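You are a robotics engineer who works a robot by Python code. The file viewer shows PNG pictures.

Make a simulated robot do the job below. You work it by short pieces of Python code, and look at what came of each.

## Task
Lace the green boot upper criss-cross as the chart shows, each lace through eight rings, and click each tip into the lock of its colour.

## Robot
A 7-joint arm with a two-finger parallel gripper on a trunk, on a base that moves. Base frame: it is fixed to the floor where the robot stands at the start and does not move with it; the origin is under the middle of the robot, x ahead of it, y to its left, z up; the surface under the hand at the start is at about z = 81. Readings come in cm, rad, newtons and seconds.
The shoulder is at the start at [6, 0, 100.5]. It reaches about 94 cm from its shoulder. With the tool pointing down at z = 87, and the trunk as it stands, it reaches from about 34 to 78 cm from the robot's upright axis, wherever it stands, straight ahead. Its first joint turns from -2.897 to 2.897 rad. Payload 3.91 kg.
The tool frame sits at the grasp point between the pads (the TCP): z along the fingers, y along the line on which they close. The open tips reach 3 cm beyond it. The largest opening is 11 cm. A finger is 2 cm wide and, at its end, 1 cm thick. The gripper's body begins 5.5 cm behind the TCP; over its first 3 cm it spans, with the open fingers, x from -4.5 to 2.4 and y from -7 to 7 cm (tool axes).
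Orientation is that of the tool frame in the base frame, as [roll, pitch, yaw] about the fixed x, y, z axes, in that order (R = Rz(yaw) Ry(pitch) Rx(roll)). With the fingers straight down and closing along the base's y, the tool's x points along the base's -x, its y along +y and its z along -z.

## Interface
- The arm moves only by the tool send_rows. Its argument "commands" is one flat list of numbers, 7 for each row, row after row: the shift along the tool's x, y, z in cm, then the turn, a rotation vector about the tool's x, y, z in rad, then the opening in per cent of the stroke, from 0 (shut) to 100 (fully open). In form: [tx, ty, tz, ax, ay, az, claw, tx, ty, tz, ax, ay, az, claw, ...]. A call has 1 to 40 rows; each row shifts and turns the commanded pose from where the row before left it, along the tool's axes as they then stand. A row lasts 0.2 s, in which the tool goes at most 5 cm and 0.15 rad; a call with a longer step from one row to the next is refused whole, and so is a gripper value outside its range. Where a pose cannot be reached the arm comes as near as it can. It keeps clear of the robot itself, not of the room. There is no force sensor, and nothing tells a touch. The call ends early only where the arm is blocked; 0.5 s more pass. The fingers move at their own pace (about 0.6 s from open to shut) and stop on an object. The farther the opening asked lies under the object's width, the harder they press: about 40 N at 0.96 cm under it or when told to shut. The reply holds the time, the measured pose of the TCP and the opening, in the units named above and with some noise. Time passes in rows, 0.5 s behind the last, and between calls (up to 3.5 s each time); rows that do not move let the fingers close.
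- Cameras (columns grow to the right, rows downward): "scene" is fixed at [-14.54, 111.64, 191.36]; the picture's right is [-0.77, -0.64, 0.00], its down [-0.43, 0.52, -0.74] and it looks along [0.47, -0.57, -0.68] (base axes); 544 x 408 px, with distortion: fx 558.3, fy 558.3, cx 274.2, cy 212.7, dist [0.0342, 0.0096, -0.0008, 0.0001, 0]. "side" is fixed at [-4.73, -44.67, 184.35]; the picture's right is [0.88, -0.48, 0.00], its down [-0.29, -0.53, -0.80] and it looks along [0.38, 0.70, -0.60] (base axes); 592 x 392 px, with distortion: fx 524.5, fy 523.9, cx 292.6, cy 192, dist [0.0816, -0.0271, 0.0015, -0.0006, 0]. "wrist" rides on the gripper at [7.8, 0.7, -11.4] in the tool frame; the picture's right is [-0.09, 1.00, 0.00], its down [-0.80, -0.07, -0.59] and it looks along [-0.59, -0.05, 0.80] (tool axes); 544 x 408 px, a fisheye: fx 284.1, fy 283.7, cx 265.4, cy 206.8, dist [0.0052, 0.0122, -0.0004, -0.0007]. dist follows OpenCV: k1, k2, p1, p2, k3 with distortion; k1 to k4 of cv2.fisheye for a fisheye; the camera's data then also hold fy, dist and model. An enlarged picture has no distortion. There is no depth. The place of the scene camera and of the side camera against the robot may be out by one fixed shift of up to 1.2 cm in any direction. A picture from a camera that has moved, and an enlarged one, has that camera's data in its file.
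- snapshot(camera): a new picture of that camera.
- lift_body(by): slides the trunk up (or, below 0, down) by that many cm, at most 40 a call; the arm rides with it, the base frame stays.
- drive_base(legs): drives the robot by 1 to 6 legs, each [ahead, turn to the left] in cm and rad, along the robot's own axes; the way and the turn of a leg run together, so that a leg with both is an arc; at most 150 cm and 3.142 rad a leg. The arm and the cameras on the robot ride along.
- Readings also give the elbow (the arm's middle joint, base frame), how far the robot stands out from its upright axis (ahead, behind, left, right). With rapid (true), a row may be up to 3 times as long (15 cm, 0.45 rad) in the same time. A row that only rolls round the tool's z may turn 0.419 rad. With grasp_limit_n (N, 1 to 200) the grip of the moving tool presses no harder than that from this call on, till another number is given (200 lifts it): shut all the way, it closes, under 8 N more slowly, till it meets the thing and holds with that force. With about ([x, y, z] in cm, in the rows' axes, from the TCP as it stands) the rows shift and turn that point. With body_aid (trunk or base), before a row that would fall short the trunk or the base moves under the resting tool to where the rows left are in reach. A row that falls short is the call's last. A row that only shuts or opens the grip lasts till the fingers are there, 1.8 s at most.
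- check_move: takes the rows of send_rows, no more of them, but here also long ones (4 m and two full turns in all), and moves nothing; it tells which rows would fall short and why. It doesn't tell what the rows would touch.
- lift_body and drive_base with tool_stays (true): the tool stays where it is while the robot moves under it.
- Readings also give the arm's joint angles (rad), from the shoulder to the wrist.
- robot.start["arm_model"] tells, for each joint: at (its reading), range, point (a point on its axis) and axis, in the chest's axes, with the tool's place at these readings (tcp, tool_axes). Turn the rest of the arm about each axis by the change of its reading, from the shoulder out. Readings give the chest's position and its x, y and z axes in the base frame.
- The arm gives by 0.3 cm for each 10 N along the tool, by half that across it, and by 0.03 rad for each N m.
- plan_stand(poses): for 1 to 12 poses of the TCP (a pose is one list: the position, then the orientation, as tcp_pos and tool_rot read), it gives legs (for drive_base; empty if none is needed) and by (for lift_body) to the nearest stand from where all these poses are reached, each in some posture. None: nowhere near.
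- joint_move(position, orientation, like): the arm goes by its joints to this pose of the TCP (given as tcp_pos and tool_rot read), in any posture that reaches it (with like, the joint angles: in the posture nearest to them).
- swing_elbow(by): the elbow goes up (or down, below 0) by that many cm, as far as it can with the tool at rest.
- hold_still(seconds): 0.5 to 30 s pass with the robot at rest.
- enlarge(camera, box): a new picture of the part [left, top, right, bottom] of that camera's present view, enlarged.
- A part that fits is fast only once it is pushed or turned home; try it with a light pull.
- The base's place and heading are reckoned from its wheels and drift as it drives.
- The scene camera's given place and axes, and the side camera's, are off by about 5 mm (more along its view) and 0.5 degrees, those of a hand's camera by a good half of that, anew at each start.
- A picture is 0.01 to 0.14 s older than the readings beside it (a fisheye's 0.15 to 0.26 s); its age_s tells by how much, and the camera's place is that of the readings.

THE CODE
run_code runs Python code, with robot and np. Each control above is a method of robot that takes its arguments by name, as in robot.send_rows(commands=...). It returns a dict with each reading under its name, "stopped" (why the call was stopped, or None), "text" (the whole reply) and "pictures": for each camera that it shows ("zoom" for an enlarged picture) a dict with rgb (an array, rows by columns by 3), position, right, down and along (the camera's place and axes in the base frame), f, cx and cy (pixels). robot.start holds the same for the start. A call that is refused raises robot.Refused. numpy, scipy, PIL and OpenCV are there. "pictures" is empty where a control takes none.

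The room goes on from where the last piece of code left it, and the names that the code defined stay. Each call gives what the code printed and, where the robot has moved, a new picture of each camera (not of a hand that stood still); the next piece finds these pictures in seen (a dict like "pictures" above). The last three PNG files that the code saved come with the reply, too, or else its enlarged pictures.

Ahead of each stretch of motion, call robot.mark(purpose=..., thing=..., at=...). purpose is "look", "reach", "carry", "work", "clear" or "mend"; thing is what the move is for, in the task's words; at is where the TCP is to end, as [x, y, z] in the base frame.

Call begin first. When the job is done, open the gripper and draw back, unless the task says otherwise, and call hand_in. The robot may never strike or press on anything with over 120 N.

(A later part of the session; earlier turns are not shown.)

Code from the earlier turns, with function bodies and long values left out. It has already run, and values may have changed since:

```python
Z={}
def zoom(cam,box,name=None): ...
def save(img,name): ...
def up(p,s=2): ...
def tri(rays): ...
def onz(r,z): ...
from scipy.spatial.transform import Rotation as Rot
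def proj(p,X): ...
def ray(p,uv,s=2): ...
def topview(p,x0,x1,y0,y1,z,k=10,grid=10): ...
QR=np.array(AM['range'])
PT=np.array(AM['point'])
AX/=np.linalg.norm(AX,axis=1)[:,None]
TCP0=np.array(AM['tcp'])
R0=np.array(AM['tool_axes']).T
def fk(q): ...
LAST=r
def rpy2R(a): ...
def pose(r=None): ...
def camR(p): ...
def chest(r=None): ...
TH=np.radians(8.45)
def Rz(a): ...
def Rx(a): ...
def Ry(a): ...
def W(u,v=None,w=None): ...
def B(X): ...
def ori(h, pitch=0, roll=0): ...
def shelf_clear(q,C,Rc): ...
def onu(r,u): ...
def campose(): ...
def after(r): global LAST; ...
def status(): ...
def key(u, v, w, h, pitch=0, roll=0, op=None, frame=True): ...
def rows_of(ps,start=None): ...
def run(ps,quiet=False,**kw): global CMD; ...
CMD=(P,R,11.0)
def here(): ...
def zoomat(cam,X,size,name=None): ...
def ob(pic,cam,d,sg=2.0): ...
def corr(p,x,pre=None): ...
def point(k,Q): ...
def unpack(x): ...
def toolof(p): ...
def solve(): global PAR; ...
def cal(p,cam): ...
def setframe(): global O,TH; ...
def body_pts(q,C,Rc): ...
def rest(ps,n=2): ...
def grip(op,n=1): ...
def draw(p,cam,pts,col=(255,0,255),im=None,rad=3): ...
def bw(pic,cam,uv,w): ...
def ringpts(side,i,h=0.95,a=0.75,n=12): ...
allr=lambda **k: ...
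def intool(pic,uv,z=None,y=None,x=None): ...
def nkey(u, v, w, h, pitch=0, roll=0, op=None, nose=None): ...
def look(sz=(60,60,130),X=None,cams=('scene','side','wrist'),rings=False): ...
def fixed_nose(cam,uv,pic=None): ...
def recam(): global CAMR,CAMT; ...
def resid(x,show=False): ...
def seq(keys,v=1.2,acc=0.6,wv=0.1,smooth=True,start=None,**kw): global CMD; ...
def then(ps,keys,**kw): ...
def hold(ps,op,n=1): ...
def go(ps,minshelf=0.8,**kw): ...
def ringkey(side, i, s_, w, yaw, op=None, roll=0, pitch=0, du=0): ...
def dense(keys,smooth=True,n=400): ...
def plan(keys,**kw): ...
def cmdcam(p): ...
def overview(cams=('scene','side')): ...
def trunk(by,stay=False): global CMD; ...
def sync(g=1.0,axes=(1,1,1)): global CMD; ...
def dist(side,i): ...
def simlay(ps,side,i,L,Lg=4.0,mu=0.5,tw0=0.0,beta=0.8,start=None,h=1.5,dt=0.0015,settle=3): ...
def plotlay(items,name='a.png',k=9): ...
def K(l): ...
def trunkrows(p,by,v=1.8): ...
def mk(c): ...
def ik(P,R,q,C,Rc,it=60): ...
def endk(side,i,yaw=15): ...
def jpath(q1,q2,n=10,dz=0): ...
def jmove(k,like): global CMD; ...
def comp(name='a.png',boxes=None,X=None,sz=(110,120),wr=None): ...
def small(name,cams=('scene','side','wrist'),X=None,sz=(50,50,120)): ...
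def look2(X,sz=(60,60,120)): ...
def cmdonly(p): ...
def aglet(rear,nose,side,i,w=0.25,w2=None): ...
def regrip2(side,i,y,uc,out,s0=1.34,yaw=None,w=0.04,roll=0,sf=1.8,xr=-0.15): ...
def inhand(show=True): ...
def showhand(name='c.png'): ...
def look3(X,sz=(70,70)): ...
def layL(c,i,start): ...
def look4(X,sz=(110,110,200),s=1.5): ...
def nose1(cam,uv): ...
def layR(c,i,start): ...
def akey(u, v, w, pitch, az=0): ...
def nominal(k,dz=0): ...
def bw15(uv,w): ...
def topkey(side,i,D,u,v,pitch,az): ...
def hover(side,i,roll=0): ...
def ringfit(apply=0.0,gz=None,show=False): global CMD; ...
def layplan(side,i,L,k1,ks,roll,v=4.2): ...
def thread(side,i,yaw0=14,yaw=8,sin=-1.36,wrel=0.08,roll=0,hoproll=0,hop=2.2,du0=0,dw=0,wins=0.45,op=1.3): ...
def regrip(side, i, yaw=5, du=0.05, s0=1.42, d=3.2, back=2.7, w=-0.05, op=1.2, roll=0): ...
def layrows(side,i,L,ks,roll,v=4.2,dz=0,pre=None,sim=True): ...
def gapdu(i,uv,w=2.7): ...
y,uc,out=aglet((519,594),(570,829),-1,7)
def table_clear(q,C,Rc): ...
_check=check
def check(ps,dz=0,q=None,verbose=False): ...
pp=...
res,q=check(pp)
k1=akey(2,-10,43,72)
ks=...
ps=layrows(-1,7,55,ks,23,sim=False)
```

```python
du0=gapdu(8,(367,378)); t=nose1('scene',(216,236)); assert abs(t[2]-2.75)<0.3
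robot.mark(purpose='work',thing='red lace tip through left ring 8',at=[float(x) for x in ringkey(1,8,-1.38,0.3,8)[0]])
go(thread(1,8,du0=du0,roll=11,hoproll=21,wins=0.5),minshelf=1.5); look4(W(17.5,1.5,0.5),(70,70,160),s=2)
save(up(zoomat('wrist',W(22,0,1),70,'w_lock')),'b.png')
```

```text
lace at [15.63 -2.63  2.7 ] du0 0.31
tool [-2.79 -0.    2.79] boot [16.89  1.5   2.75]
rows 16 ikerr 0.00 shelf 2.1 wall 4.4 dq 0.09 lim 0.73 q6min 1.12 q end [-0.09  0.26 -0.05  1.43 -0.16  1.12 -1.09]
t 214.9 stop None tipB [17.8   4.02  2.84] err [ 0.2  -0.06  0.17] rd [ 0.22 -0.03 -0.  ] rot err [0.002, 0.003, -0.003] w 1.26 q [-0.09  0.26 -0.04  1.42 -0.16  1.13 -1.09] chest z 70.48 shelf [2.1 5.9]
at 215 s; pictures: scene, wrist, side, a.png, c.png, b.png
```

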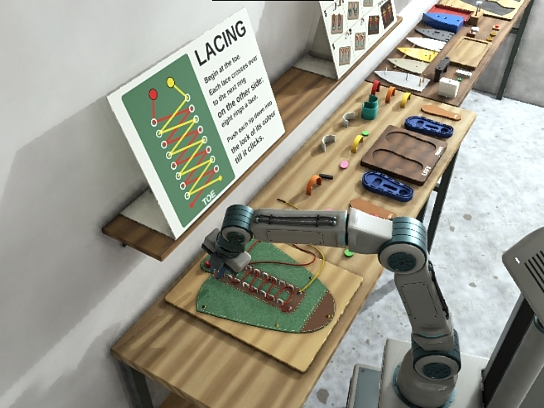

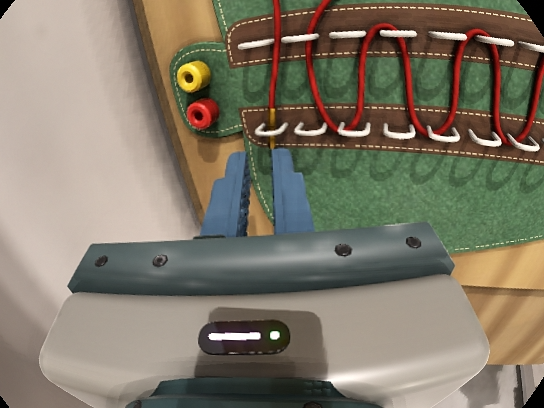

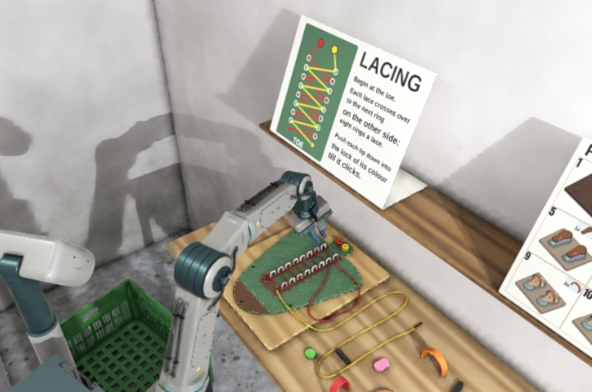

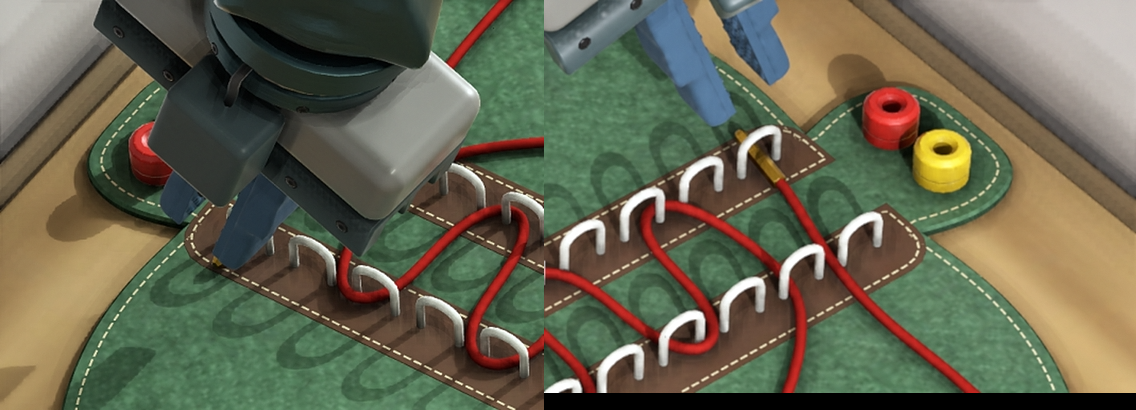

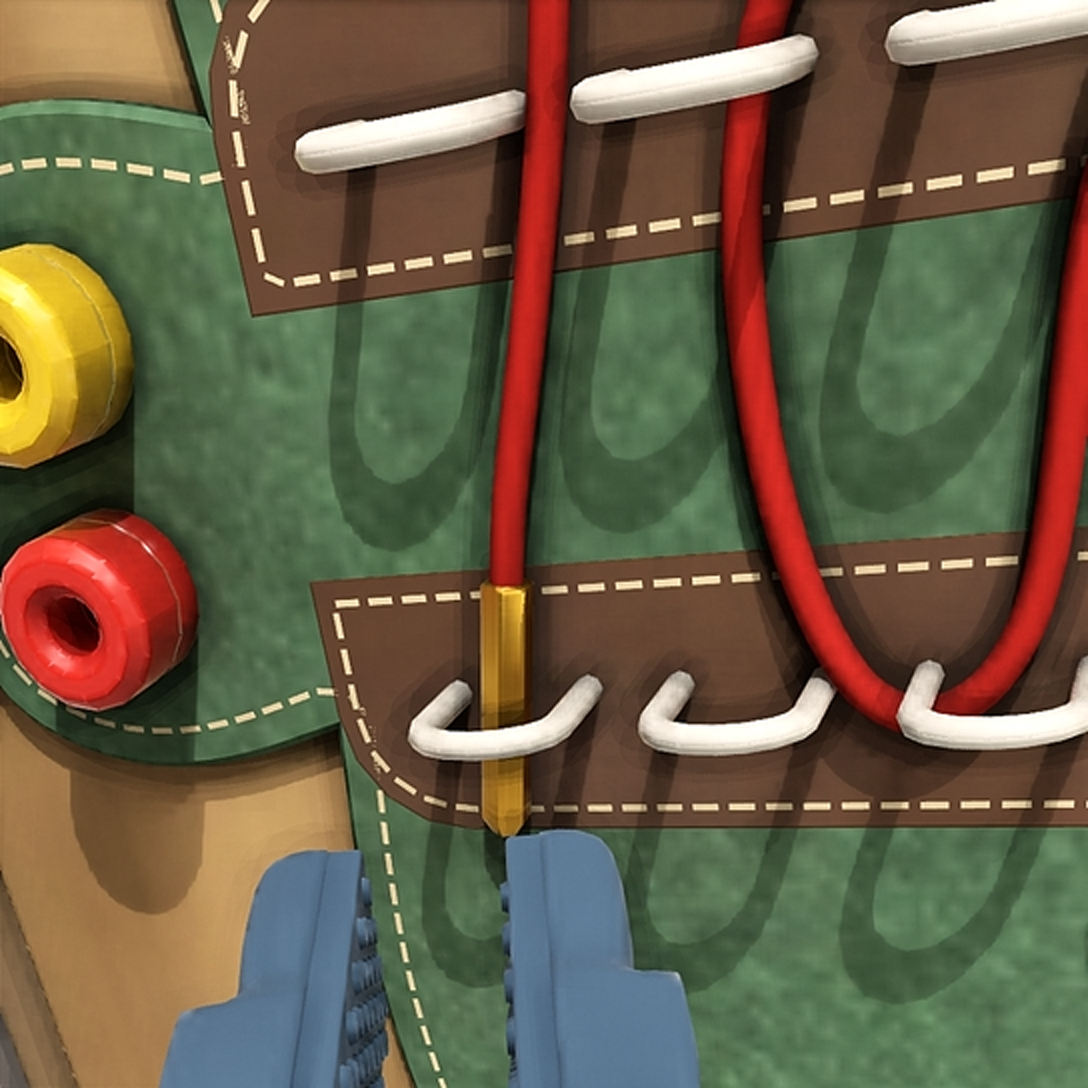

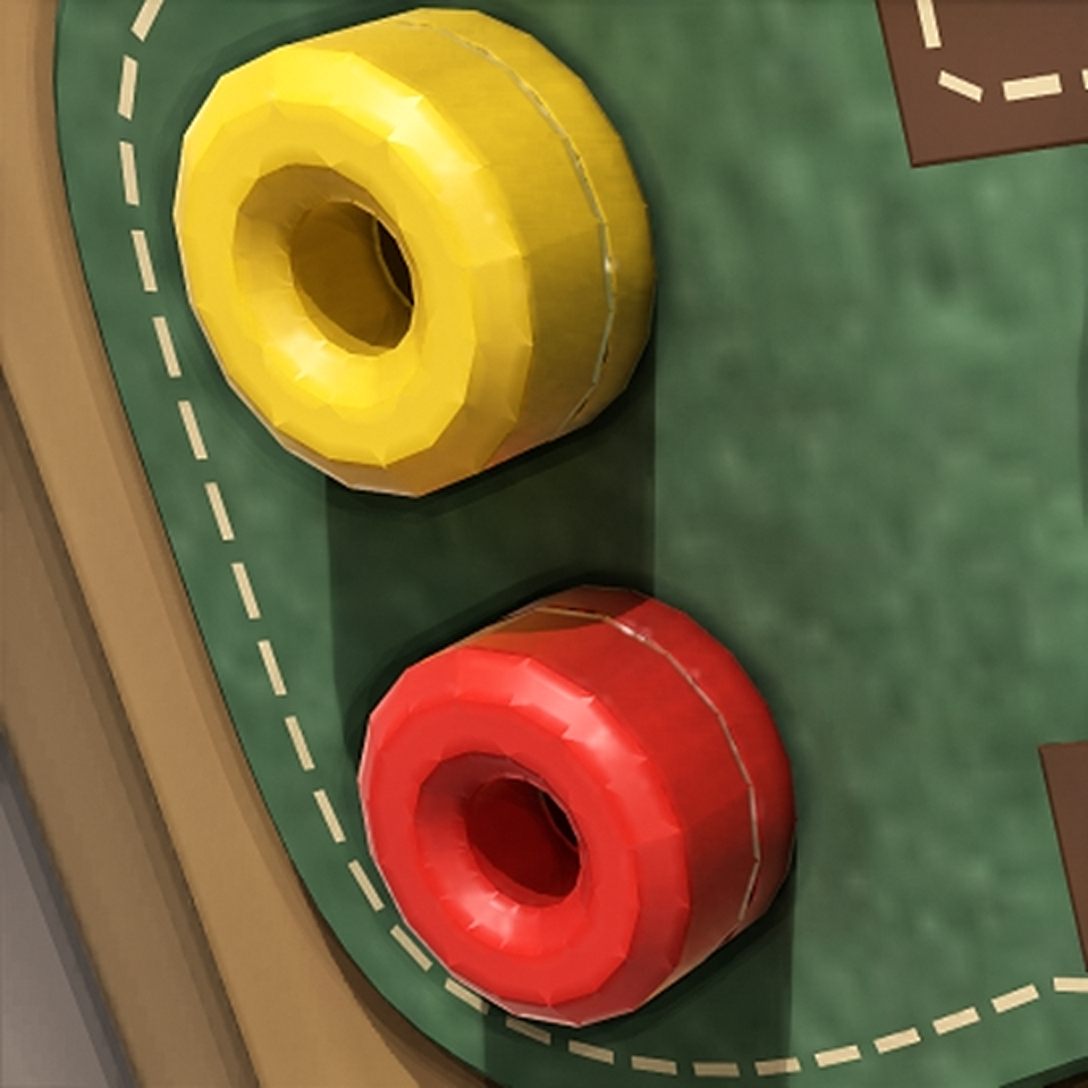

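```python
import inspect
status()
```

```text
t 214.9 stop None tipB [17.8   4.02  2.84] err [ 0.2  -0.06  0.17] rd [ 0.22 -0.03 -0.  ] rot err [0.002, 0.003, -0.003] w 1.26 q [-0.09  0.26 -0.04  1.42 -0.16  1.13 -1.09] chest z 70.48 shelf [2.1 5.9]
at 215 s; pictures: none, as the robot has not moved
```

```python
ringfit(apply=0.8); y,uc,out=aglet((506,584),(506,824),1,8)
save(up(Z['wrist']),'a.png'); save(up(Z['w_lock']),'b.png')
```

```text
hand offset [ 0.05  0.03 -0.03] score 0.97 n 155 readings [ 0.21 -0.04  0.08]
rear [17.37  1.42  0.25] nose [17.82  4.06  0.25] len 2.68 yaw 9.5 du 0.11 out 1.46
at 215 s; pictures: a.png, b.png
```

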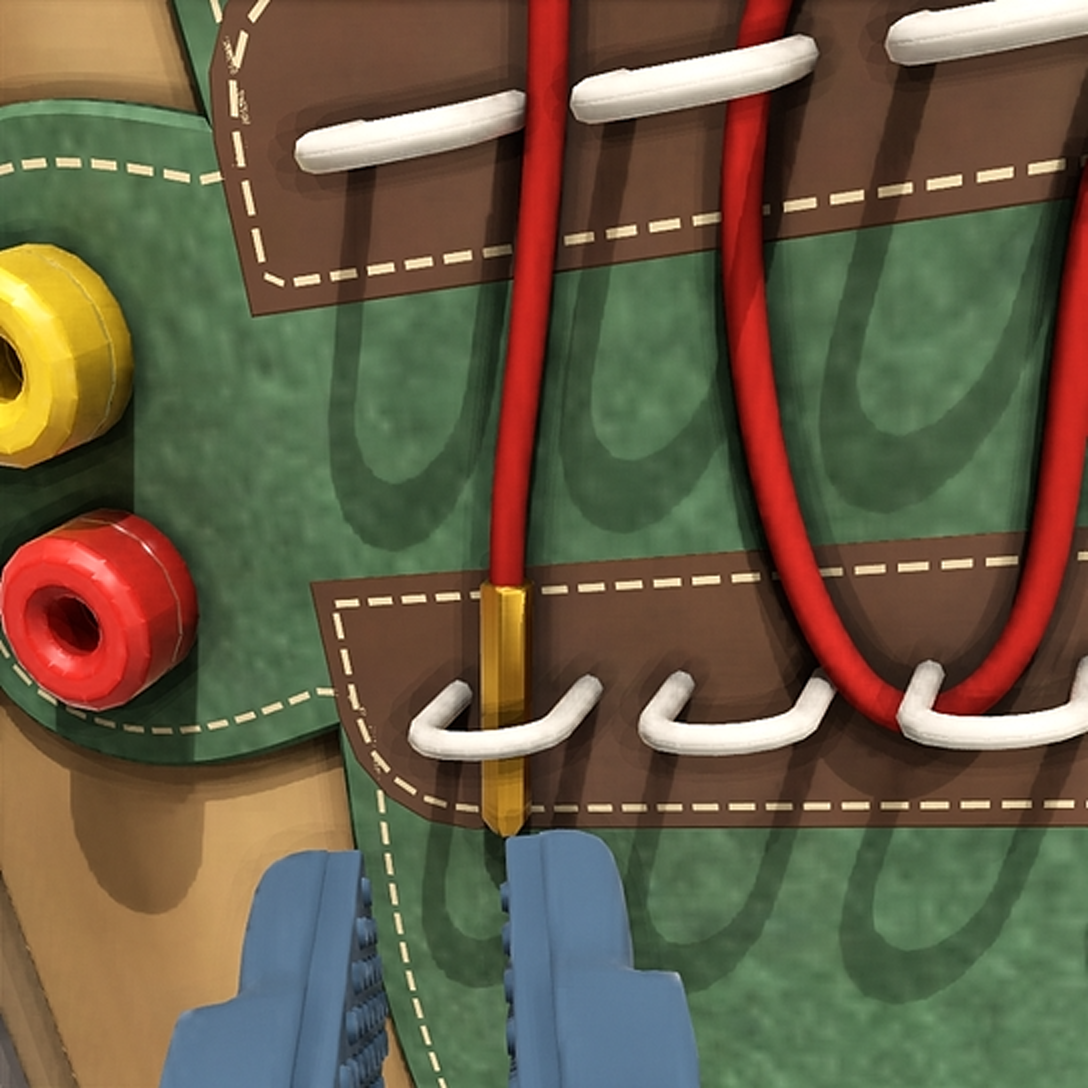

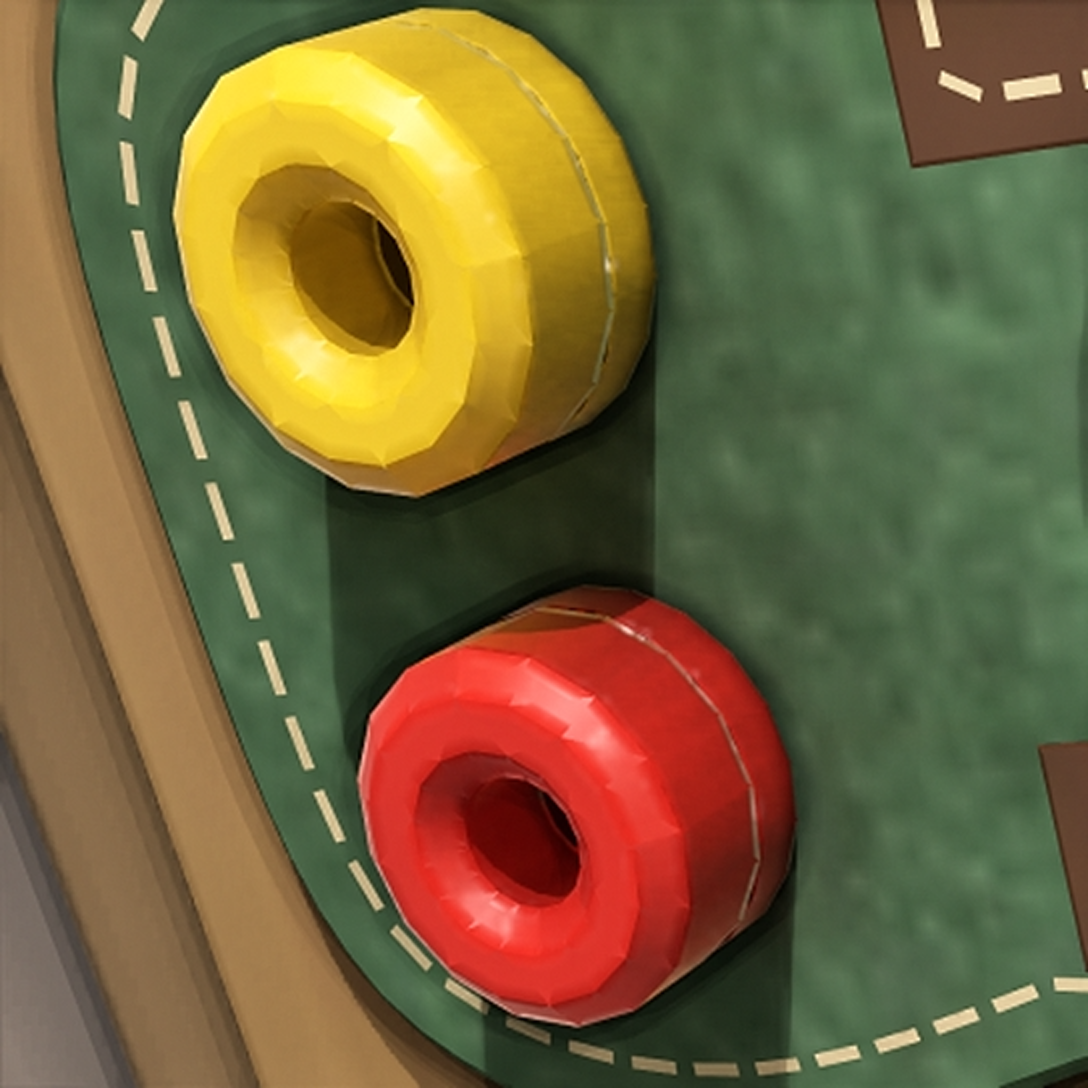

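```python
def pkey(X,h,pitch,roll=0,op=None,pt=(1,0,3)):
    R=ori(h,pitch,roll); return (W(*X)-R@np.array(pt,float),R,op)
# lock place from the close-up, with the hand offset of the ring fit
q_=cmdonly(Z['w_lock']); 
for w_ in (1.25,1.35,1.45):
    print(w_,bw(q_,'wrist',(500,848),w_),bw(q_,'wrist',(327,280),w_))
yaw=5; du=uc+0.8*(np.tan(np.radians(y))-np.tan(np.radians(yaw)))
def nosedraw(side,i,yaw,du,s0,d,w=-0.05,roll=0,op=1.4):
    k=lambda s_,w_,o=None,r_=0: ringkey(side,i,s_,w_,yaw,op=o,du=du,roll=-side*r_)
    ps=seq([k(s0+0.05,0.75,None,roll),k(s0,w)],v=0.9,acc=0.4); ps=hold(rest(ps,1),0)
    ps=then(ps,[k(s0+0.5,w+0.17),k(s0+d-0.4,w+0.17),k(s0+d,w+0.08)],v=1.2,acc=0.5); ps=hold(rest(ps,1),op)
    return rest(ps,1)
ps=nosedraw(1,8,yaw,du,1.39,3.55,roll=14); res,q=check(ps); print(res[:,1].round(1))
ps2=seq([pkey((17.85,5.6,0.25),85,25),pkey((17.85,5.25,0.1),85,45)],start=ps[-1],v=2,wv=0.14); res,q=check(ps2,q=q); print(res[:,1].round(1))
ps3=seq([pkey((18,9,1.2),85,45),pkey((18.5,25,5),85,45),pkey((18.5,48,10),80,45)],start=ps2[-1],v=4.6); res,q3=check(ps3,q=q); print(res[:,1].round(1))
ps4=seq([pkey((20,40,13),20,40),pkey((22,27,12),-40,25),pkey((22.5,14,9),-90,-5),pkey((22.3,5,6.5),-125,-35),pkey((22.06,1.3,4.5),-138,-45)],start=ps3[-1],v=4.6); res,q4=check(ps4,q=q3); print(res[:,1].round(1),res[:,2].round(1))
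s=robot.snapshot(camera='scene')['pictures']['scene']; s2=robot.snapshot(camera='side')['pictures']['side']
save(up(s),'a.png'); save(up(s2),'b.png')
```

```text
1.25 [22.22  1.29  1.25] [22.2  -1.32  1.25]
1.35 [22.14  1.26  1.35] [22.12 -1.33  1.35]
1.45 [22.06  1.23  1.45] [22.04 -1.34  1.45]
rows 15 ikerr 0.00 shelf 2.1 wall 2.1 dq 0.10 lim 0.44 q6min 1.15 q end [-0.05  0.54 -0.    1.03  0.    1.57 -1.14]
table clearance 2.4
[2.3 2.6 2.9 2.9 2.3 2.3 2.3 2.3 2.1 2.2 2.3 2.4 2.4 2.4 2.4]
rows 8 ikerr 0.00 shelf 2.2 wall 2.1 dq 0.13 lim 0.48 q6min 1.27 q end [ 0.39  0.4   0.18  1.44  0.75  1.27 -1.64]
table clearance 2.8
[2.2 2.2 2.6 3.3 4.2 5.4 6.3 6.8]
rows 16 ikerr 5.78 shelf 0.1 wall 2.2 dq 0.33 lim 0.31 q6min 1.17 q end [-0.38  0.9   0.22  0.34  0.24  1.26 -0.63]
table clearance -4.1
[0. 0. 0. 0. 0. 0. 0. 0. 0. 0. 0. 0. 0. 0. 0. 0.]
rows 49 ikerr 9.39 shelf 0.0 wall -1.5 dq 0.23 lim 0.00 q6min 0.73 q end [ 1.28  0.66  1.58  1.65 -0.56  0.73  3.  ]
table clearance -4.3
[0. 0. 0. 0. 0. 0. 0. 0. 0. 0. 0. 0. 0. 0. 0. 0. 0. 0. 0. 0. 0. 0. 0. 0. 0. 0. 0. 0. 0. 0. 0. 0. 0. 0. 0. 0. 0. 0. 0. 0. 0. 0. 0. 0. 0. 0. 0. 0. 0.] [ 6.   5.9  5.8  5.7  5.6  5.5  5.6  5.8  6.1  6.5  7.1  7.7  8.4  9.1  9.8 10.5 11.2 10.6  9.9  9.3  8.8  8.3  7.5  6.8  6.   5.2  4.4  3.6  2.9
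  2.2  1.6  1.1  0.6  0.3 -0.2 -0.9 -1.5 -1.2 -0.7 -0.2  0.4  1.1  1.8  2.5  3.2  3.7  4.1  4.4  4.5]
at 215 s; pictures: a.png, b.png
```

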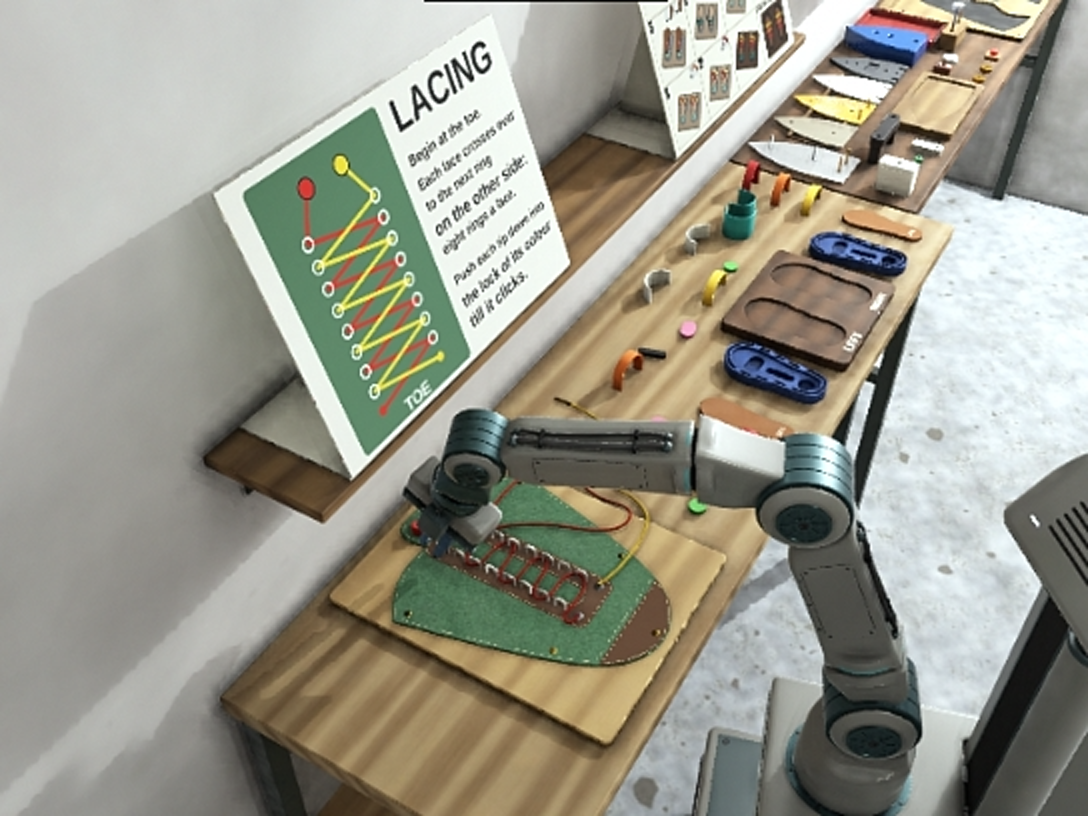

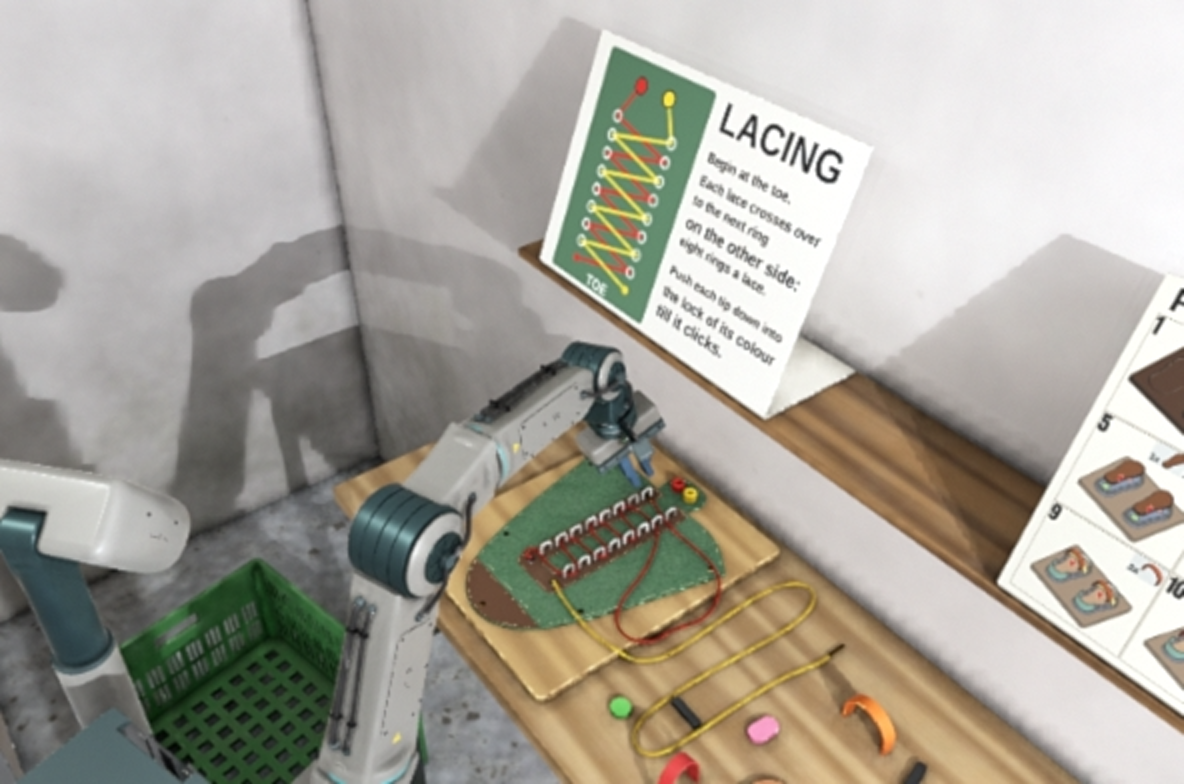

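```python
AG=dict(a=45.,rear=np.array([1.035,0,2.61]))
def agd(): a=np.radians(AG['a']); return np.array([-np.cos(a),0,np.sin(a)])
def agnose(): return AG['rear']+2.7*agd()
def virt(p):
    P,R,o=p; d=agd(); x=-d; yv=np.array([0,1.,0]); Rv=R@np.c_[x,yv,np.cross(x,yv)]; return (P+R@AG['rear']-2.75*Rv[:,2],Rv,o)
def zkey(X,az,el,spin,op=None,pt=None):
    # hand pointing at azimuth az, el deg below level; spin 0: camera below, +: clockwise seen from behind
    R=ori(az,90-el)@Rz(np.radians(spin)); pt=agnose() if pt is None else np.array(pt,float); return (W(*X)-R@pt,R,op)
def show(k): R=Rz(-TH)@k[1]; print('rear',B(k[0]+k[1]@AG['rear']),'nose',B(k[0]+k[1]@agnose()),'dir',R@agd(),'z',R[:,2])
def rdist(side,i,k=None):
    k=k or CMD; return np.linalg.norm(B(k[0]+k[1]@AG['rear'])-np.array([(i-1)*2.495,side*2.6,0.8]))
show(ps2[-1]); show(zkey((0,0,0),45,45,90)); show(zkey((0,0,0),45,45,180))
q0=check(ps+ps2)[1]
ps3=seq([zkey((18.2,12,1.5),84,44,0),zkey((18.5,27,7),68,35,0),zkey((17,49,17),52,22,0)],start=ps2[-1],v=4.6,acc=0.7,v1=0.5); res,q3=check(ps3,q=q0); print(res[:,1].round(1),rdist(1,8,ps3[-1]))
LR=np.array([22.1,1.29])
outs=[]
for az,ks in ((45,[zkey((19,42,16),50,25,40),zkey((22.5,28,12),48,32,85),zkey((23.5,14,8),46,40,130),zkey((22.8,5,5),45,44,165)]),
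           (45,[zkey((20,40,13),50,25,20),zkey((23,24,7),48,32,70),zkey((23.5,12,5),46,40,120),zkey((22.8,5,4.5),45,44,160)]),
           (55,[zkey((19,42,16),52,25,40),zkey((22.5,28,12),53,32,85),zkey((23.5,14,8),54,40,130),zkey((22.8,5,5),55,44,165)]),
           (55,[zkey((19,40,18),52,25,60),zkey((22.5,24,16),53,32,130),zkey((23,10,12),54,40,170),zkey((22.5,3,7),55,44,178)])):
    ps4=seq(ks+[zkey((*LR,3.0),az,45,180)],start=ps3[-1],v=4.2,acc=0.8); res,q4=check(ps4,q=q3); print(res[:,1].round(1).min(),res[:,2].round(1).min())
    outs.append(simlay([virt(p) for p in ps4],1,8,47.5,mu=1.0,Lg=3.6,start=virt(ps3[-1])))
plotlay(outs,k=7)
```

```text
rear [17.82  4.95  0.35] nose [18.06  7.64  0.35] dir [ 0.09  1.   -0.  ] z [ 0.06  0.7  -0.71]
rear [-2.3   0.4   1.35] nose [0. 0. 0.] dir [ 0.85 -0.15 -0.5 ] z [ 0.5   0.5  -0.71]
rear [0.  0.  2.7] nose [0. 0. 0.] dir [ 0. -0. -1.] z [ 0.5   0.5  -0.71]
rows 23 ikerr 0.00 shelf 2.1 wall 2.1 dq 0.13 lim 0.44 q6min 1.15 q end [ 0.39  0.4   0.18  1.44  0.75  1.27 -1.64]
table clearance 2.4
rows 15 ikerr 5.73 shelf 4.6 wall 2.0 dq 0.53 lim 0.00 q6min 1.19 q end [ 1.26  1.4   2.01  0.52 -1.18  1.19 -2.14]
table clearance -6.0
[0. 0. 0. 0. 0. 0. 0. 0. 0. 0. 0. 0. 0. 0. 0.] 46.99361617806445
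rows 37 ikerr 0.00 shelf 1.6 wall 2.7 dq 0.10 lim 0.01 q6min 1.20 q end [ 2.07  1.82  2.55  1.15 -0.99  1.88  0.71]
table clearance -6.0
0.0 2.7
rows 37 ikerr 0.00 shelf 3.8 wall 2.7 dq 0.10 lim 0.05 q6min 1.20 q end [ 2.1   1.8   2.52  1.15 -0.96  1.85  0.72]
table clearance -6.0
0.0 2.7
rows 36 ikerr 0.00 shelf 1.2 wall 1.5 dq 0.09 lim 0.03 q6min 1.20 q end [ 2.1   1.8   2.53  1.07 -0.85  1.83  0.52]
table clearance -6.0
0.0 1.5
rows 37 ikerr 0.11 shelf 0.0 wall 2.1 dq 0.09 lim 0.00 q6min 1.20 q end [ 2.08  1.82  2.55  1.07 -0.87  1.85  0.52]
table clearance -6.0
0.0 2.1
at 215 s; pictures: a.png
```

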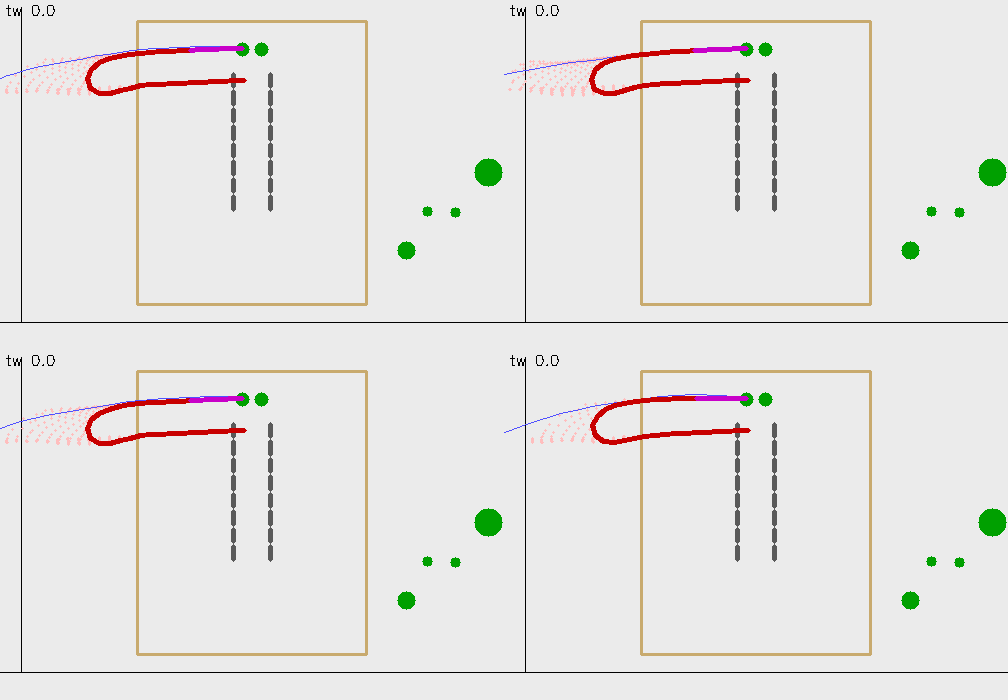

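```python
C,Rc=chest(); p_,R_,pts,axs=fk(np.array(LAST['joint angles'])); print(B(np.array(pts)@Rc.T+C)); print(QR.T)
for X,az,el in (((17,49,17),52,22),((14,47,20),50,15),((12,45,24),50,10),((8,42,28),50,10),((14,47,20),55,5),((10,45,24),55,15),((10,45,24),60,25)):
    k=zkey(X,az,el,0); qn=nominal(k)
    print(X,az,el,'D %.1f'%rdist(1,8,k),qn, None if qn is None else (np.round(shelf_clear(qn,C,Rc),1),round(table_clear(qn,C,Rc),1)))
for k in (zkey((*LR,1.3),45,45,180),zkey((*LR,1.3),55,45,180),zkey((*LR,1.3),35,45,180),zkey((*LR,1.3),-45,45,180),zkey((*LR,1.3),-55,45,180)):
    qn=nominal(k); print(qn, None if qn is None else (np.round(shelf_clear(qn,C,Rc),1),round(table_clear(qn,C,Rc),1)))
```

```text
[[-36.31 -12.17 -26.73]
 [-36.31 -12.17 -10.73]
 [-36.3  -12.25   0.67]
 [-36.29  -8.66  27.29]
 [-36.29   3.15  27.69]
 [-36.29  25.94  20.83]
 [-31.62  28.62  16.36]]
[[-2.86 -1.47 -2.57  0.03 -2.86 -2.01 -3.  ]
 [ 2.86  2.06  2.57  2.57  2.86  2.01  3.  ]]
(17, 49, 17) 52 22 D 47.0 [ 0.71  0.82  0.    0.52  0.99  0.59 -2.86] (array([7.3, 9.9]), np.float64(5.5))
(14, 47, 20) 50 15 D 46.5 [ 0.68  0.67  0.    0.76  0.89  0.37 -2.76] (array([ 6.3, 13.8]), np.float64(8.0))
(12, 45, 24) 50 10 D 46.6 [ 0.67  0.58  0.    0.84  0.89  0.29 -2.77] (array([ 5.9, 16.1]), np.float64(9.2))
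(8, 42, 28) 50 10 D 46.9 [ 0.64  0.45  0.    0.9   0.73  0.36 -2.6 ] (array([ 7.1, 20.1]), np.float64(10.7))
(14, 47, 20) 55 5 D 46.4 None None
(10, 45, 24) 55 15 D 46.8 None None
(10, 45, 24) 60 25 D 46.8 None None
[ 1.5   0.48  0.    1.19  1.52  0.95 -0.66] (array([6.2, 3.8]), np.float64(8.4))
[ 1.54  0.54  0.    1.11  1.57  1.12 -0.84] (array([5.9, 2.4]), np.float64(7.2))
[ 1.45  0.44  0.    1.25  1.4   0.8  -0.43] (array([6.9, 5.3]), np.float64(9.2))
[ 1.03  0.66  0.    0.94 -0.02  1.36  2.  ] (array([6.3, 3.8]), np.float64(6.1))
[ 1.03  0.74  0.    0.81 -0.01  1.52  2.09] (array([5.9, 2.4]), np.float64(4.6))
at 215 s; pictures: none, as the robot has not moved
```

```python
import types,builtins
def usedglobals():
    S={}
    def names(c):
        import dis
        n={i.argval for i in dis.get_instructions(c) if i.opname=='LOAD_GLOBAL'}
        for cc in c.co_consts:
            if isinstance(cc,types.CodeType): n|=names(cc)
        return n
    for nm,ob in list(globals().items()):
        if isinstance(ob,types.FunctionType) and ob.__globals__ is globals():
            for n in names(ob.__code__):
                if n in globals() and not isinstance(globals()[n],(types.FunctionType,types.ModuleType,type)): S.setdefault(n,[]).append(nm)
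    return S
for n,v_ in usedglobals().items(): print(n,v_[:6])
print(robot.start['arm_model'])
```

```text
robot ['zoom', 'campose', 'run', 'trunk', 'zoomat', 'jmove']
Z ['zoom', 'resid', '_res0', 'bw', 'intool', 'fixed_nose']
q0 ['fk']
PT ['fk', 'nominal', 'akey']
AX ['fk']
R0 ['fk']
TCP0 ['fk']
LAST ['pose', 'chest', 'status', 'check', 'trunk', 'sync']
O ['W', 'B', 'bw']
TH ['W', 'B', 'ori', 'onu', 'simlay', 'ringfit']
RD ['ori']
NG ['ik']
QR ['ik', 'nominal', '_check']
SH ['shelf_clear']
CAMT ['campose', 'toolof', 'recam', 'cmdcam', 'cmdonly']
CAMR ['campose', 'toolof', 'recam', 'cmdcam', 'cmdonly']
LOG ['after', 'recam']
CMD ['status', 'dense', 'plan', 'rows_of', 'run', 'trunk']
OBS ['ob', 'resid', '_res0']
PAR ['unpack', 'solve', 'cal', 'setframe', 'ringpts']
STN ['resid']
TOBS ['resid', '_res0']
SOBS ['resid']
NOSE ['nkey']
pB ['mk']
AG ['agd', 'agnose', 'virt', 'show', 'rdist']
{'at': [-0.88157, 0.12584, 0.12252, 1.88862, -0.01693, 1.12818, 1.01055], 'range': [[-2.86234, 2.86234], [-1.46608, 2.05949], [-2.56563, 2.56563], [0.03491, 2.56563], [-2.86234, 2.86234], [-2.00713, 2.00713], [-3.00197, 3.00197]], 'point': [[6.0, -0.02, -15.99], [6.0, -0.02, 0.01], [6.91, 1.08, 11.32], [11.04, 6.82, 37.24], [17.33, 16.73, 35.86], [28.76, 34.95, 25.66], [28.76, 34.95, 18.66]], 'axis': [[0.0, 0.0002, -1.0], [-0.7718, 0.6359, 0.0001], [0.0798, 0.0967, 0.9921], [-0.8431, 0.5375, 0.0154], [0.4802, 0.7655, -0.4282], [-0.8471, 0.5315, 0.0001], [0.0, 0.0002, -1.0]], 'slides': [False, False, False, False, False, False, False], 'tcp': [28.76, 34.96, 5.16], 'tool_axes': [[-1.0, 0.0001, 0.0], [0.0001, 1.0, 0.0002], [0.0, 0.0002, -1.0]]}
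at 215 s; pictures: none, as the robot has not moved
```

```python
Q_AT=np.array(robot.start['arm_model']['at'])
def fk(q):
    R=np.eye(3); t=np.zeros(3); pts=[]; axs=[]
    for i in range(7):
        p=R@PT[i]+t; a=R@AX[i]; pts.append(p); axs.append(a)
        Ri=Rot.from_rotvec(a*(q[i]-Q_AT[i])).as_matrix(); R=Ri@R; t=Ri@(t-p)+p
    return R@TCP0+t,R@R0,np.array(pts),np.array(axs)
C,Rc=chest(); p_,R_,pts,axs=fk(np.array(LAST['joint angles'])); print(B(np.array(pts)@Rc.T+C), Rc@p_+C, LAST['tcp_pos'])
for X,az,el in (((17,49,17),52,22),((14,47,20),50,15),((12,45,24),50,10),((8,42,28),50,10),((14,47,20),55,5),((10,45,24),55,15),((10,45,24),60,25)):
    k=zkey(X,az,el,0); qn=nominal(k)
    print(X,az,el,'D %.1f'%rdist(1,8,k),qn, None if qn is None else (np.round(shelf_clear(qn,C,Rc),1),round(table_clear(qn,C,Rc),1)))
for k in (zkey((*LR,1.3),45,45,180),zkey((*LR,1.3),55,45,180),zkey((*LR,1.3),35,45,180),zkey((*LR,1.3),-45,45,180),zkey((*LR,1.3),-55,45,180)):
    qn=nominal(k); print(qn, None if qn is None else (np.round(shelf_clear(qn,C,Rc),1),round(table_clear(qn,C,Rc),1)))
```

```text
[[-36.31 -12.17 -26.73]
 [-36.31 -12.17 -10.73]
 [-33.55 -11.06   0.27]
 [-23.69  -7.21  24.97]
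 [-12.83  -3.23  27.41]
 [  9.4    4.82  24.62]
 [ 11.89   4.58  18.09]] [56.17 47.66 86.7 ] [56.22, 47.71, 86.69]
(17, 49, 17) 52 22 D 47.0 [-0.53  0.54  0.    0.97  0.16  0.45 -0.18] (array([7.3, 9.9]), np.float64(5.3))
(14, 47, 20) 50 15 D 46.5 [-0.56  0.4   0.    1.2   0.04  0.23 -0.04] (array([ 6.3, 13.8]), np.float64(7.8))
(12, 45, 24) 50 10 D 46.6 [-0.57  0.3   0.    1.29  0.03  0.16 -0.03] (array([ 5.9, 16.1]), np.float64(9.1))
(8, 42, 28) 50 10 D 46.9 [-0.59  0.18  0.    1.34 -0.09  0.22  0.09] (array([ 7.1, 20.1]), np.float64(10.6))
(14, 47, 20) 55 5 D 46.4 [-0.52  0.38  0.    1.35  2.04  0.16 -2.06] (array([ 6.9, 13.3]), np.float64(7.7))
(10, 45, 24) 55 15 D 46.8 [-0.56  0.29  0.    1.25  0.33  0.31 -0.34] (array([ 6.1, 16.8]), np.float64(9.2))
(10, 45, 24) 60 25 D 46.8 [-0.52  0.37  0.    1.    0.34  0.67 -0.37] (array([ 5.5, 15.2]), np.float64(7.9))
[0.27 0.21 0.   1.64 0.73 0.81 2.  ] (array([6.2, 3.8]), np.float64(8.4))
[0.31 0.27 0.   1.56 0.79 0.97 1.82] (array([5.9, 2.4]), np.float64(7.2))
[0.22 0.17 0.   1.7  0.62 0.66 2.24] (array([6.9, 5.3]), np.float64(9.2))
[-0.21  0.39  0.    1.39 -0.81  1.23 -1.62] (array([6.3, 3.8]), np.float64(6.0))
[-0.22  0.47  0.    1.26 -0.8   1.39 -1.53] (array([5.9, 2.4]), np.float64(4.5))
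at 215 s; pictures: none, as the robot has not moved
```

```python
qa=check(ps+ps2)[1]
ps3=seq([zkey((18.2,12,1.5),84,44,0),zkey((18.5,27,6.5),68,35,0),zkey((17.5,49.5,16),53,24,0)],start=ps2[-1],v=4.6,acc=0.7,v1=0.5); res,q3=check(ps3,q=qa); print(res[:,1].round(1),rdist(1,8,ps3[-1]))
ps4=seq([zkey((19.5,41,15),50,27,35),zkey((22.3,26,10),48,33,80),zkey((23,13,7),46,40,128),zkey((22.6,5,4.6),45,44,165),zkey((*LR,3.0),45,45,180)],start=ps3[-1],v=4.2,acc=0.8); res,q4=check(ps4,q=q3); print(res[:,1].round(1),res[:,2].round(1))
# lowest hand points along the way
def handlow(ps):
    pts=np.array([[x,y,z] for x in(-4.5,2.4) for y in(-7,7) for z in(-5.5,-8.5)]+[[10.3,0.7+y,z] for y in(-2.5,2.5) for z in(-11,-14)]+[[x,y,3] for x in(-1,1) for y in(-1.4,1.4)])
    return np.array([B(p+pts@r.T)[:,2][:-4].min() for p,r,o in ps]).round(1),np.array([B(p+pts@r.T)[:,2][-4:].min() for p,r,o in ps]).round(1)
print(handlow(ps2+ps3)); print(handlow(ps4))
```

```text
rows 23 ikerr 0.00 shelf 2.1 wall 2.1 dq 0.13 lim 0.44 q6min 1.15 q end [ 0.39  0.4   0.18  1.44  0.75  1.27 -1.64]
table clearance 2.4
rows 15 ikerr 0.00 shelf 5.0 wall 2.8 dq 0.16 lim 0.75 q6min 0.49 q end [-0.6   0.59 -0.14  0.91  0.35  0.52 -0.29]
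table clearance 4.8
[6.7 6.5 6.2 6.1 6.  6.  5.6 5.1 5.  5.5 6.2 5.7 5.7 6.2 6.7] 47.112545573759746
rows 37 ikerr 0.00 shelf 2.8 wall 3.2 dq 0.08 lim 0.88 q6min 0.51 q end [-0.28  0.25 -0.67  1.6   0.91  0.94  1.92]
[6.5 6.3 6.  5.6 5.4 5.2 5.1 5.  5.  5.  4.1 2.8 3.  3.6 4.2 4.2 4.  3.9 3.7 3.6 3.4 3.2 3.1 2.9 2.8 2.8 2.9 2.9 3.  3.  3.2 3.3 3.7 4.  4.3 4.5 4.6] [9.  8.8 8.7 8.5 8.3 8.1 8.1 8.1 8.1 8.1 8.2 8.3 8.5 8.6 7.7 6.8 6.1 5.5 4.9 4.5 4.  3.7 3.5 3.3 3.2 3.3 3.5 3.7 3.9 3.7 3.5 3.4 3.4 3.6 3.7 3.8 3.8]
(array([ 8.5,  8.4,  8. ,  7.4,  6.7,  5.4,  4.1,  3.4,  3.6,  3.9,  4.3,  4.6,  5. ,  5.6,  6.3,  7.2,  8.2,  9.2, 10.1, 10.8, 11.4, 11.9, 12.1]), array([ 0.1,  0.2,  0.2,  0.3,  0.2,  0.2,  0.1,  0.1,  0.3,  0.7,  1.3,  2.1,  3.2,  4.5,  5.9,  7.4,  9. , 10.6, 11.9, 13.1, 14. , 14.6, 14.9]))
(array([12.1, 12.1, 12.1, 12.1, 12.2, 12.3, 12.5, 12.8, 13.2, 12.7, 12. , 11.4, 10.7, 10.1,  9.6,  9.3,  9.2,  9.1,  8.9,  8.5,  8.2,  8. ,  7.8,
        7.6,  7.5,  7.4,  7.4,  7.4,  7.5,  7.5,  7.6,  7.7,  7.7,  7.6,  7.6,  7.5,  7.5]), array([14.9, 14.8, 14.7, 14.6, 14.4, 14.2, 13.9, 13.7, 13.4, 13. , 12.5, 11.9, 11.2, 10.6, 10.1,  9.6,  9.3,  9.1,  8.8,  8.5,  8.2,  7.9,  7.7,
        7.4,  7.2,  6.9,  6.7,  6.4,  6.2,  5.9,  5.6,  5.3,  4.9,  4.6,  4.3,  4.1,  4. ]))
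at 215 s; pictures: none, as the robot has not moved
```

```python
robot.mark(purpose='work',thing='red lace tip: draw it out of the left ring 8',at=[float(x) for x in ps[-1][0]])
go(ps,minshelf=1.5)
look4(W(17.8,4.5,0.3),(70,70,160),s=2)
```

```text
rows 15 ikerr 0.00 shelf 2.1 wall 2.1 dq 0.10 lim 0.44 q6min 1.15 q end [-0.05  0.54 -0.    1.03  0.    1.57 -1.14]
table clearance 2.4
t 218.8 stop None tipB [18.09  7.62  0.11] err [0.03 0.11 0.08] rd [-0.07 -0.03  0.1 ] rot err [-0.0, 0.001, -0.005] w 1.39 q [-0.04  0.55  0.    1.02 -0.    1.57 -1.14] chest z 70.48 shelf [2.3 2. ]
at 219 s; pictures: scene, wrist, side, a.png, c.png
```

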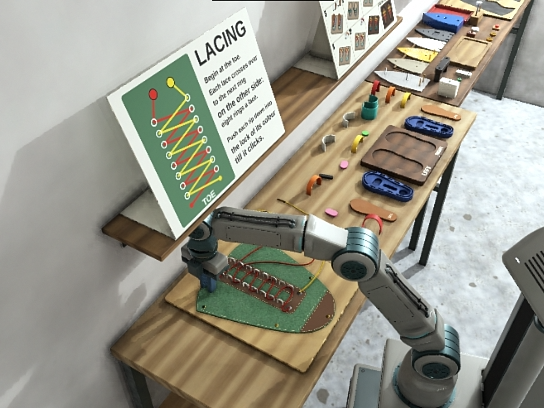

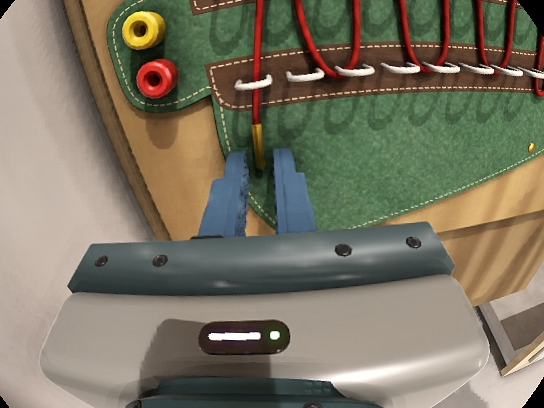

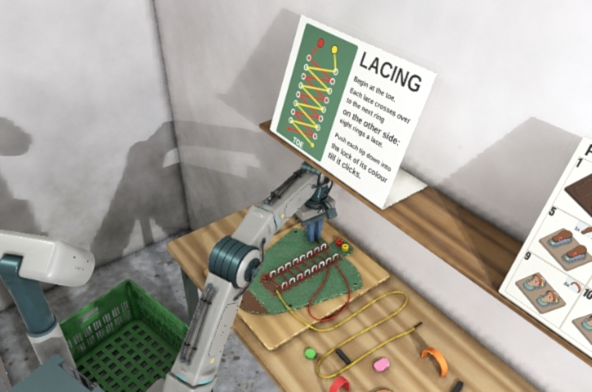

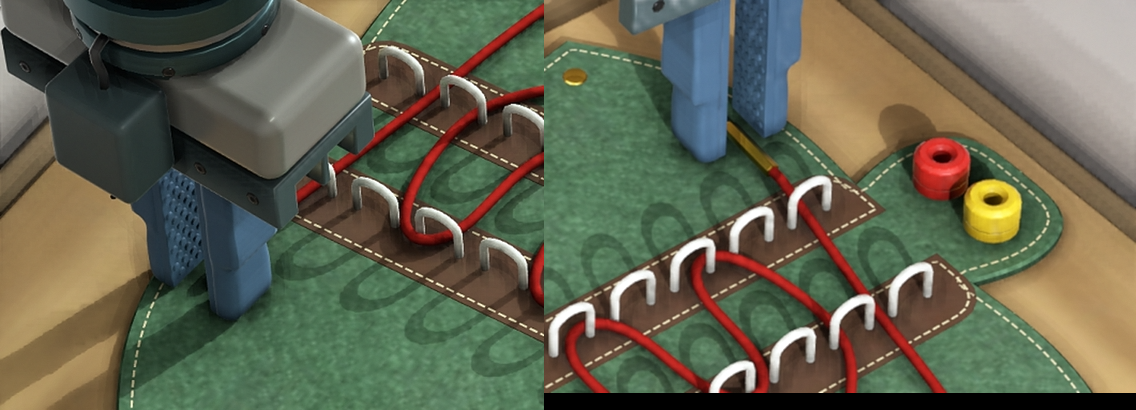

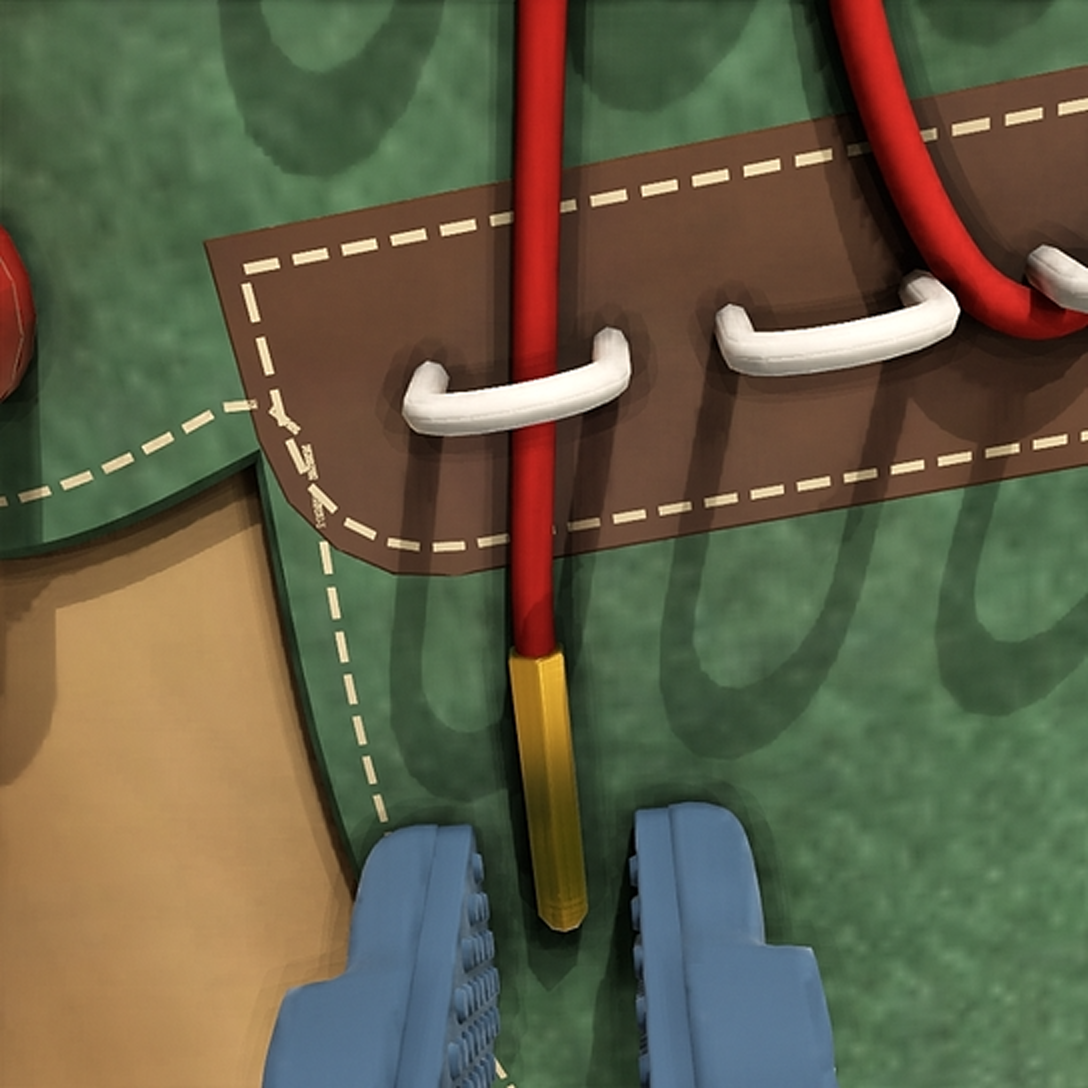

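```python
Z['w_lock1']=cmdonly(Z['w_lock']) if False else q_   # first view with its pose
dd=ringfit(apply=0.0); 
pf=Z['wrist_fit']; ra=bw(pf,'wrist',(538,655),0.22); no=bw(pf,'wrist',(564,932),0.22); print(ra,no,np.linalg.norm(no-ra),np.degrees(np.arctan2(*(no-ra)[[1,0]])))
zl=zoomat('wrist',W(22.1,0,1),100,'w_lock2'); save(up(zl),'a.png')
Z['w_lock2c']=dict(cmdonly(zl),position=cmdonly(zl)['position']+Rz(TH)@dd)
zf=zoomat('side',W(17.8,7,1),30); save(up(zf),'b.png')
```

```text
hand offset [-0.06  0.04 -0.09] score 0.98 n 85 readings [-0.02  0.04  0.09]
[17.73  4.92  0.22] [18.01  7.71  0.22] 2.8038171876180353 84.1888822739698
at 219 s; pictures: a.png, b.png
```

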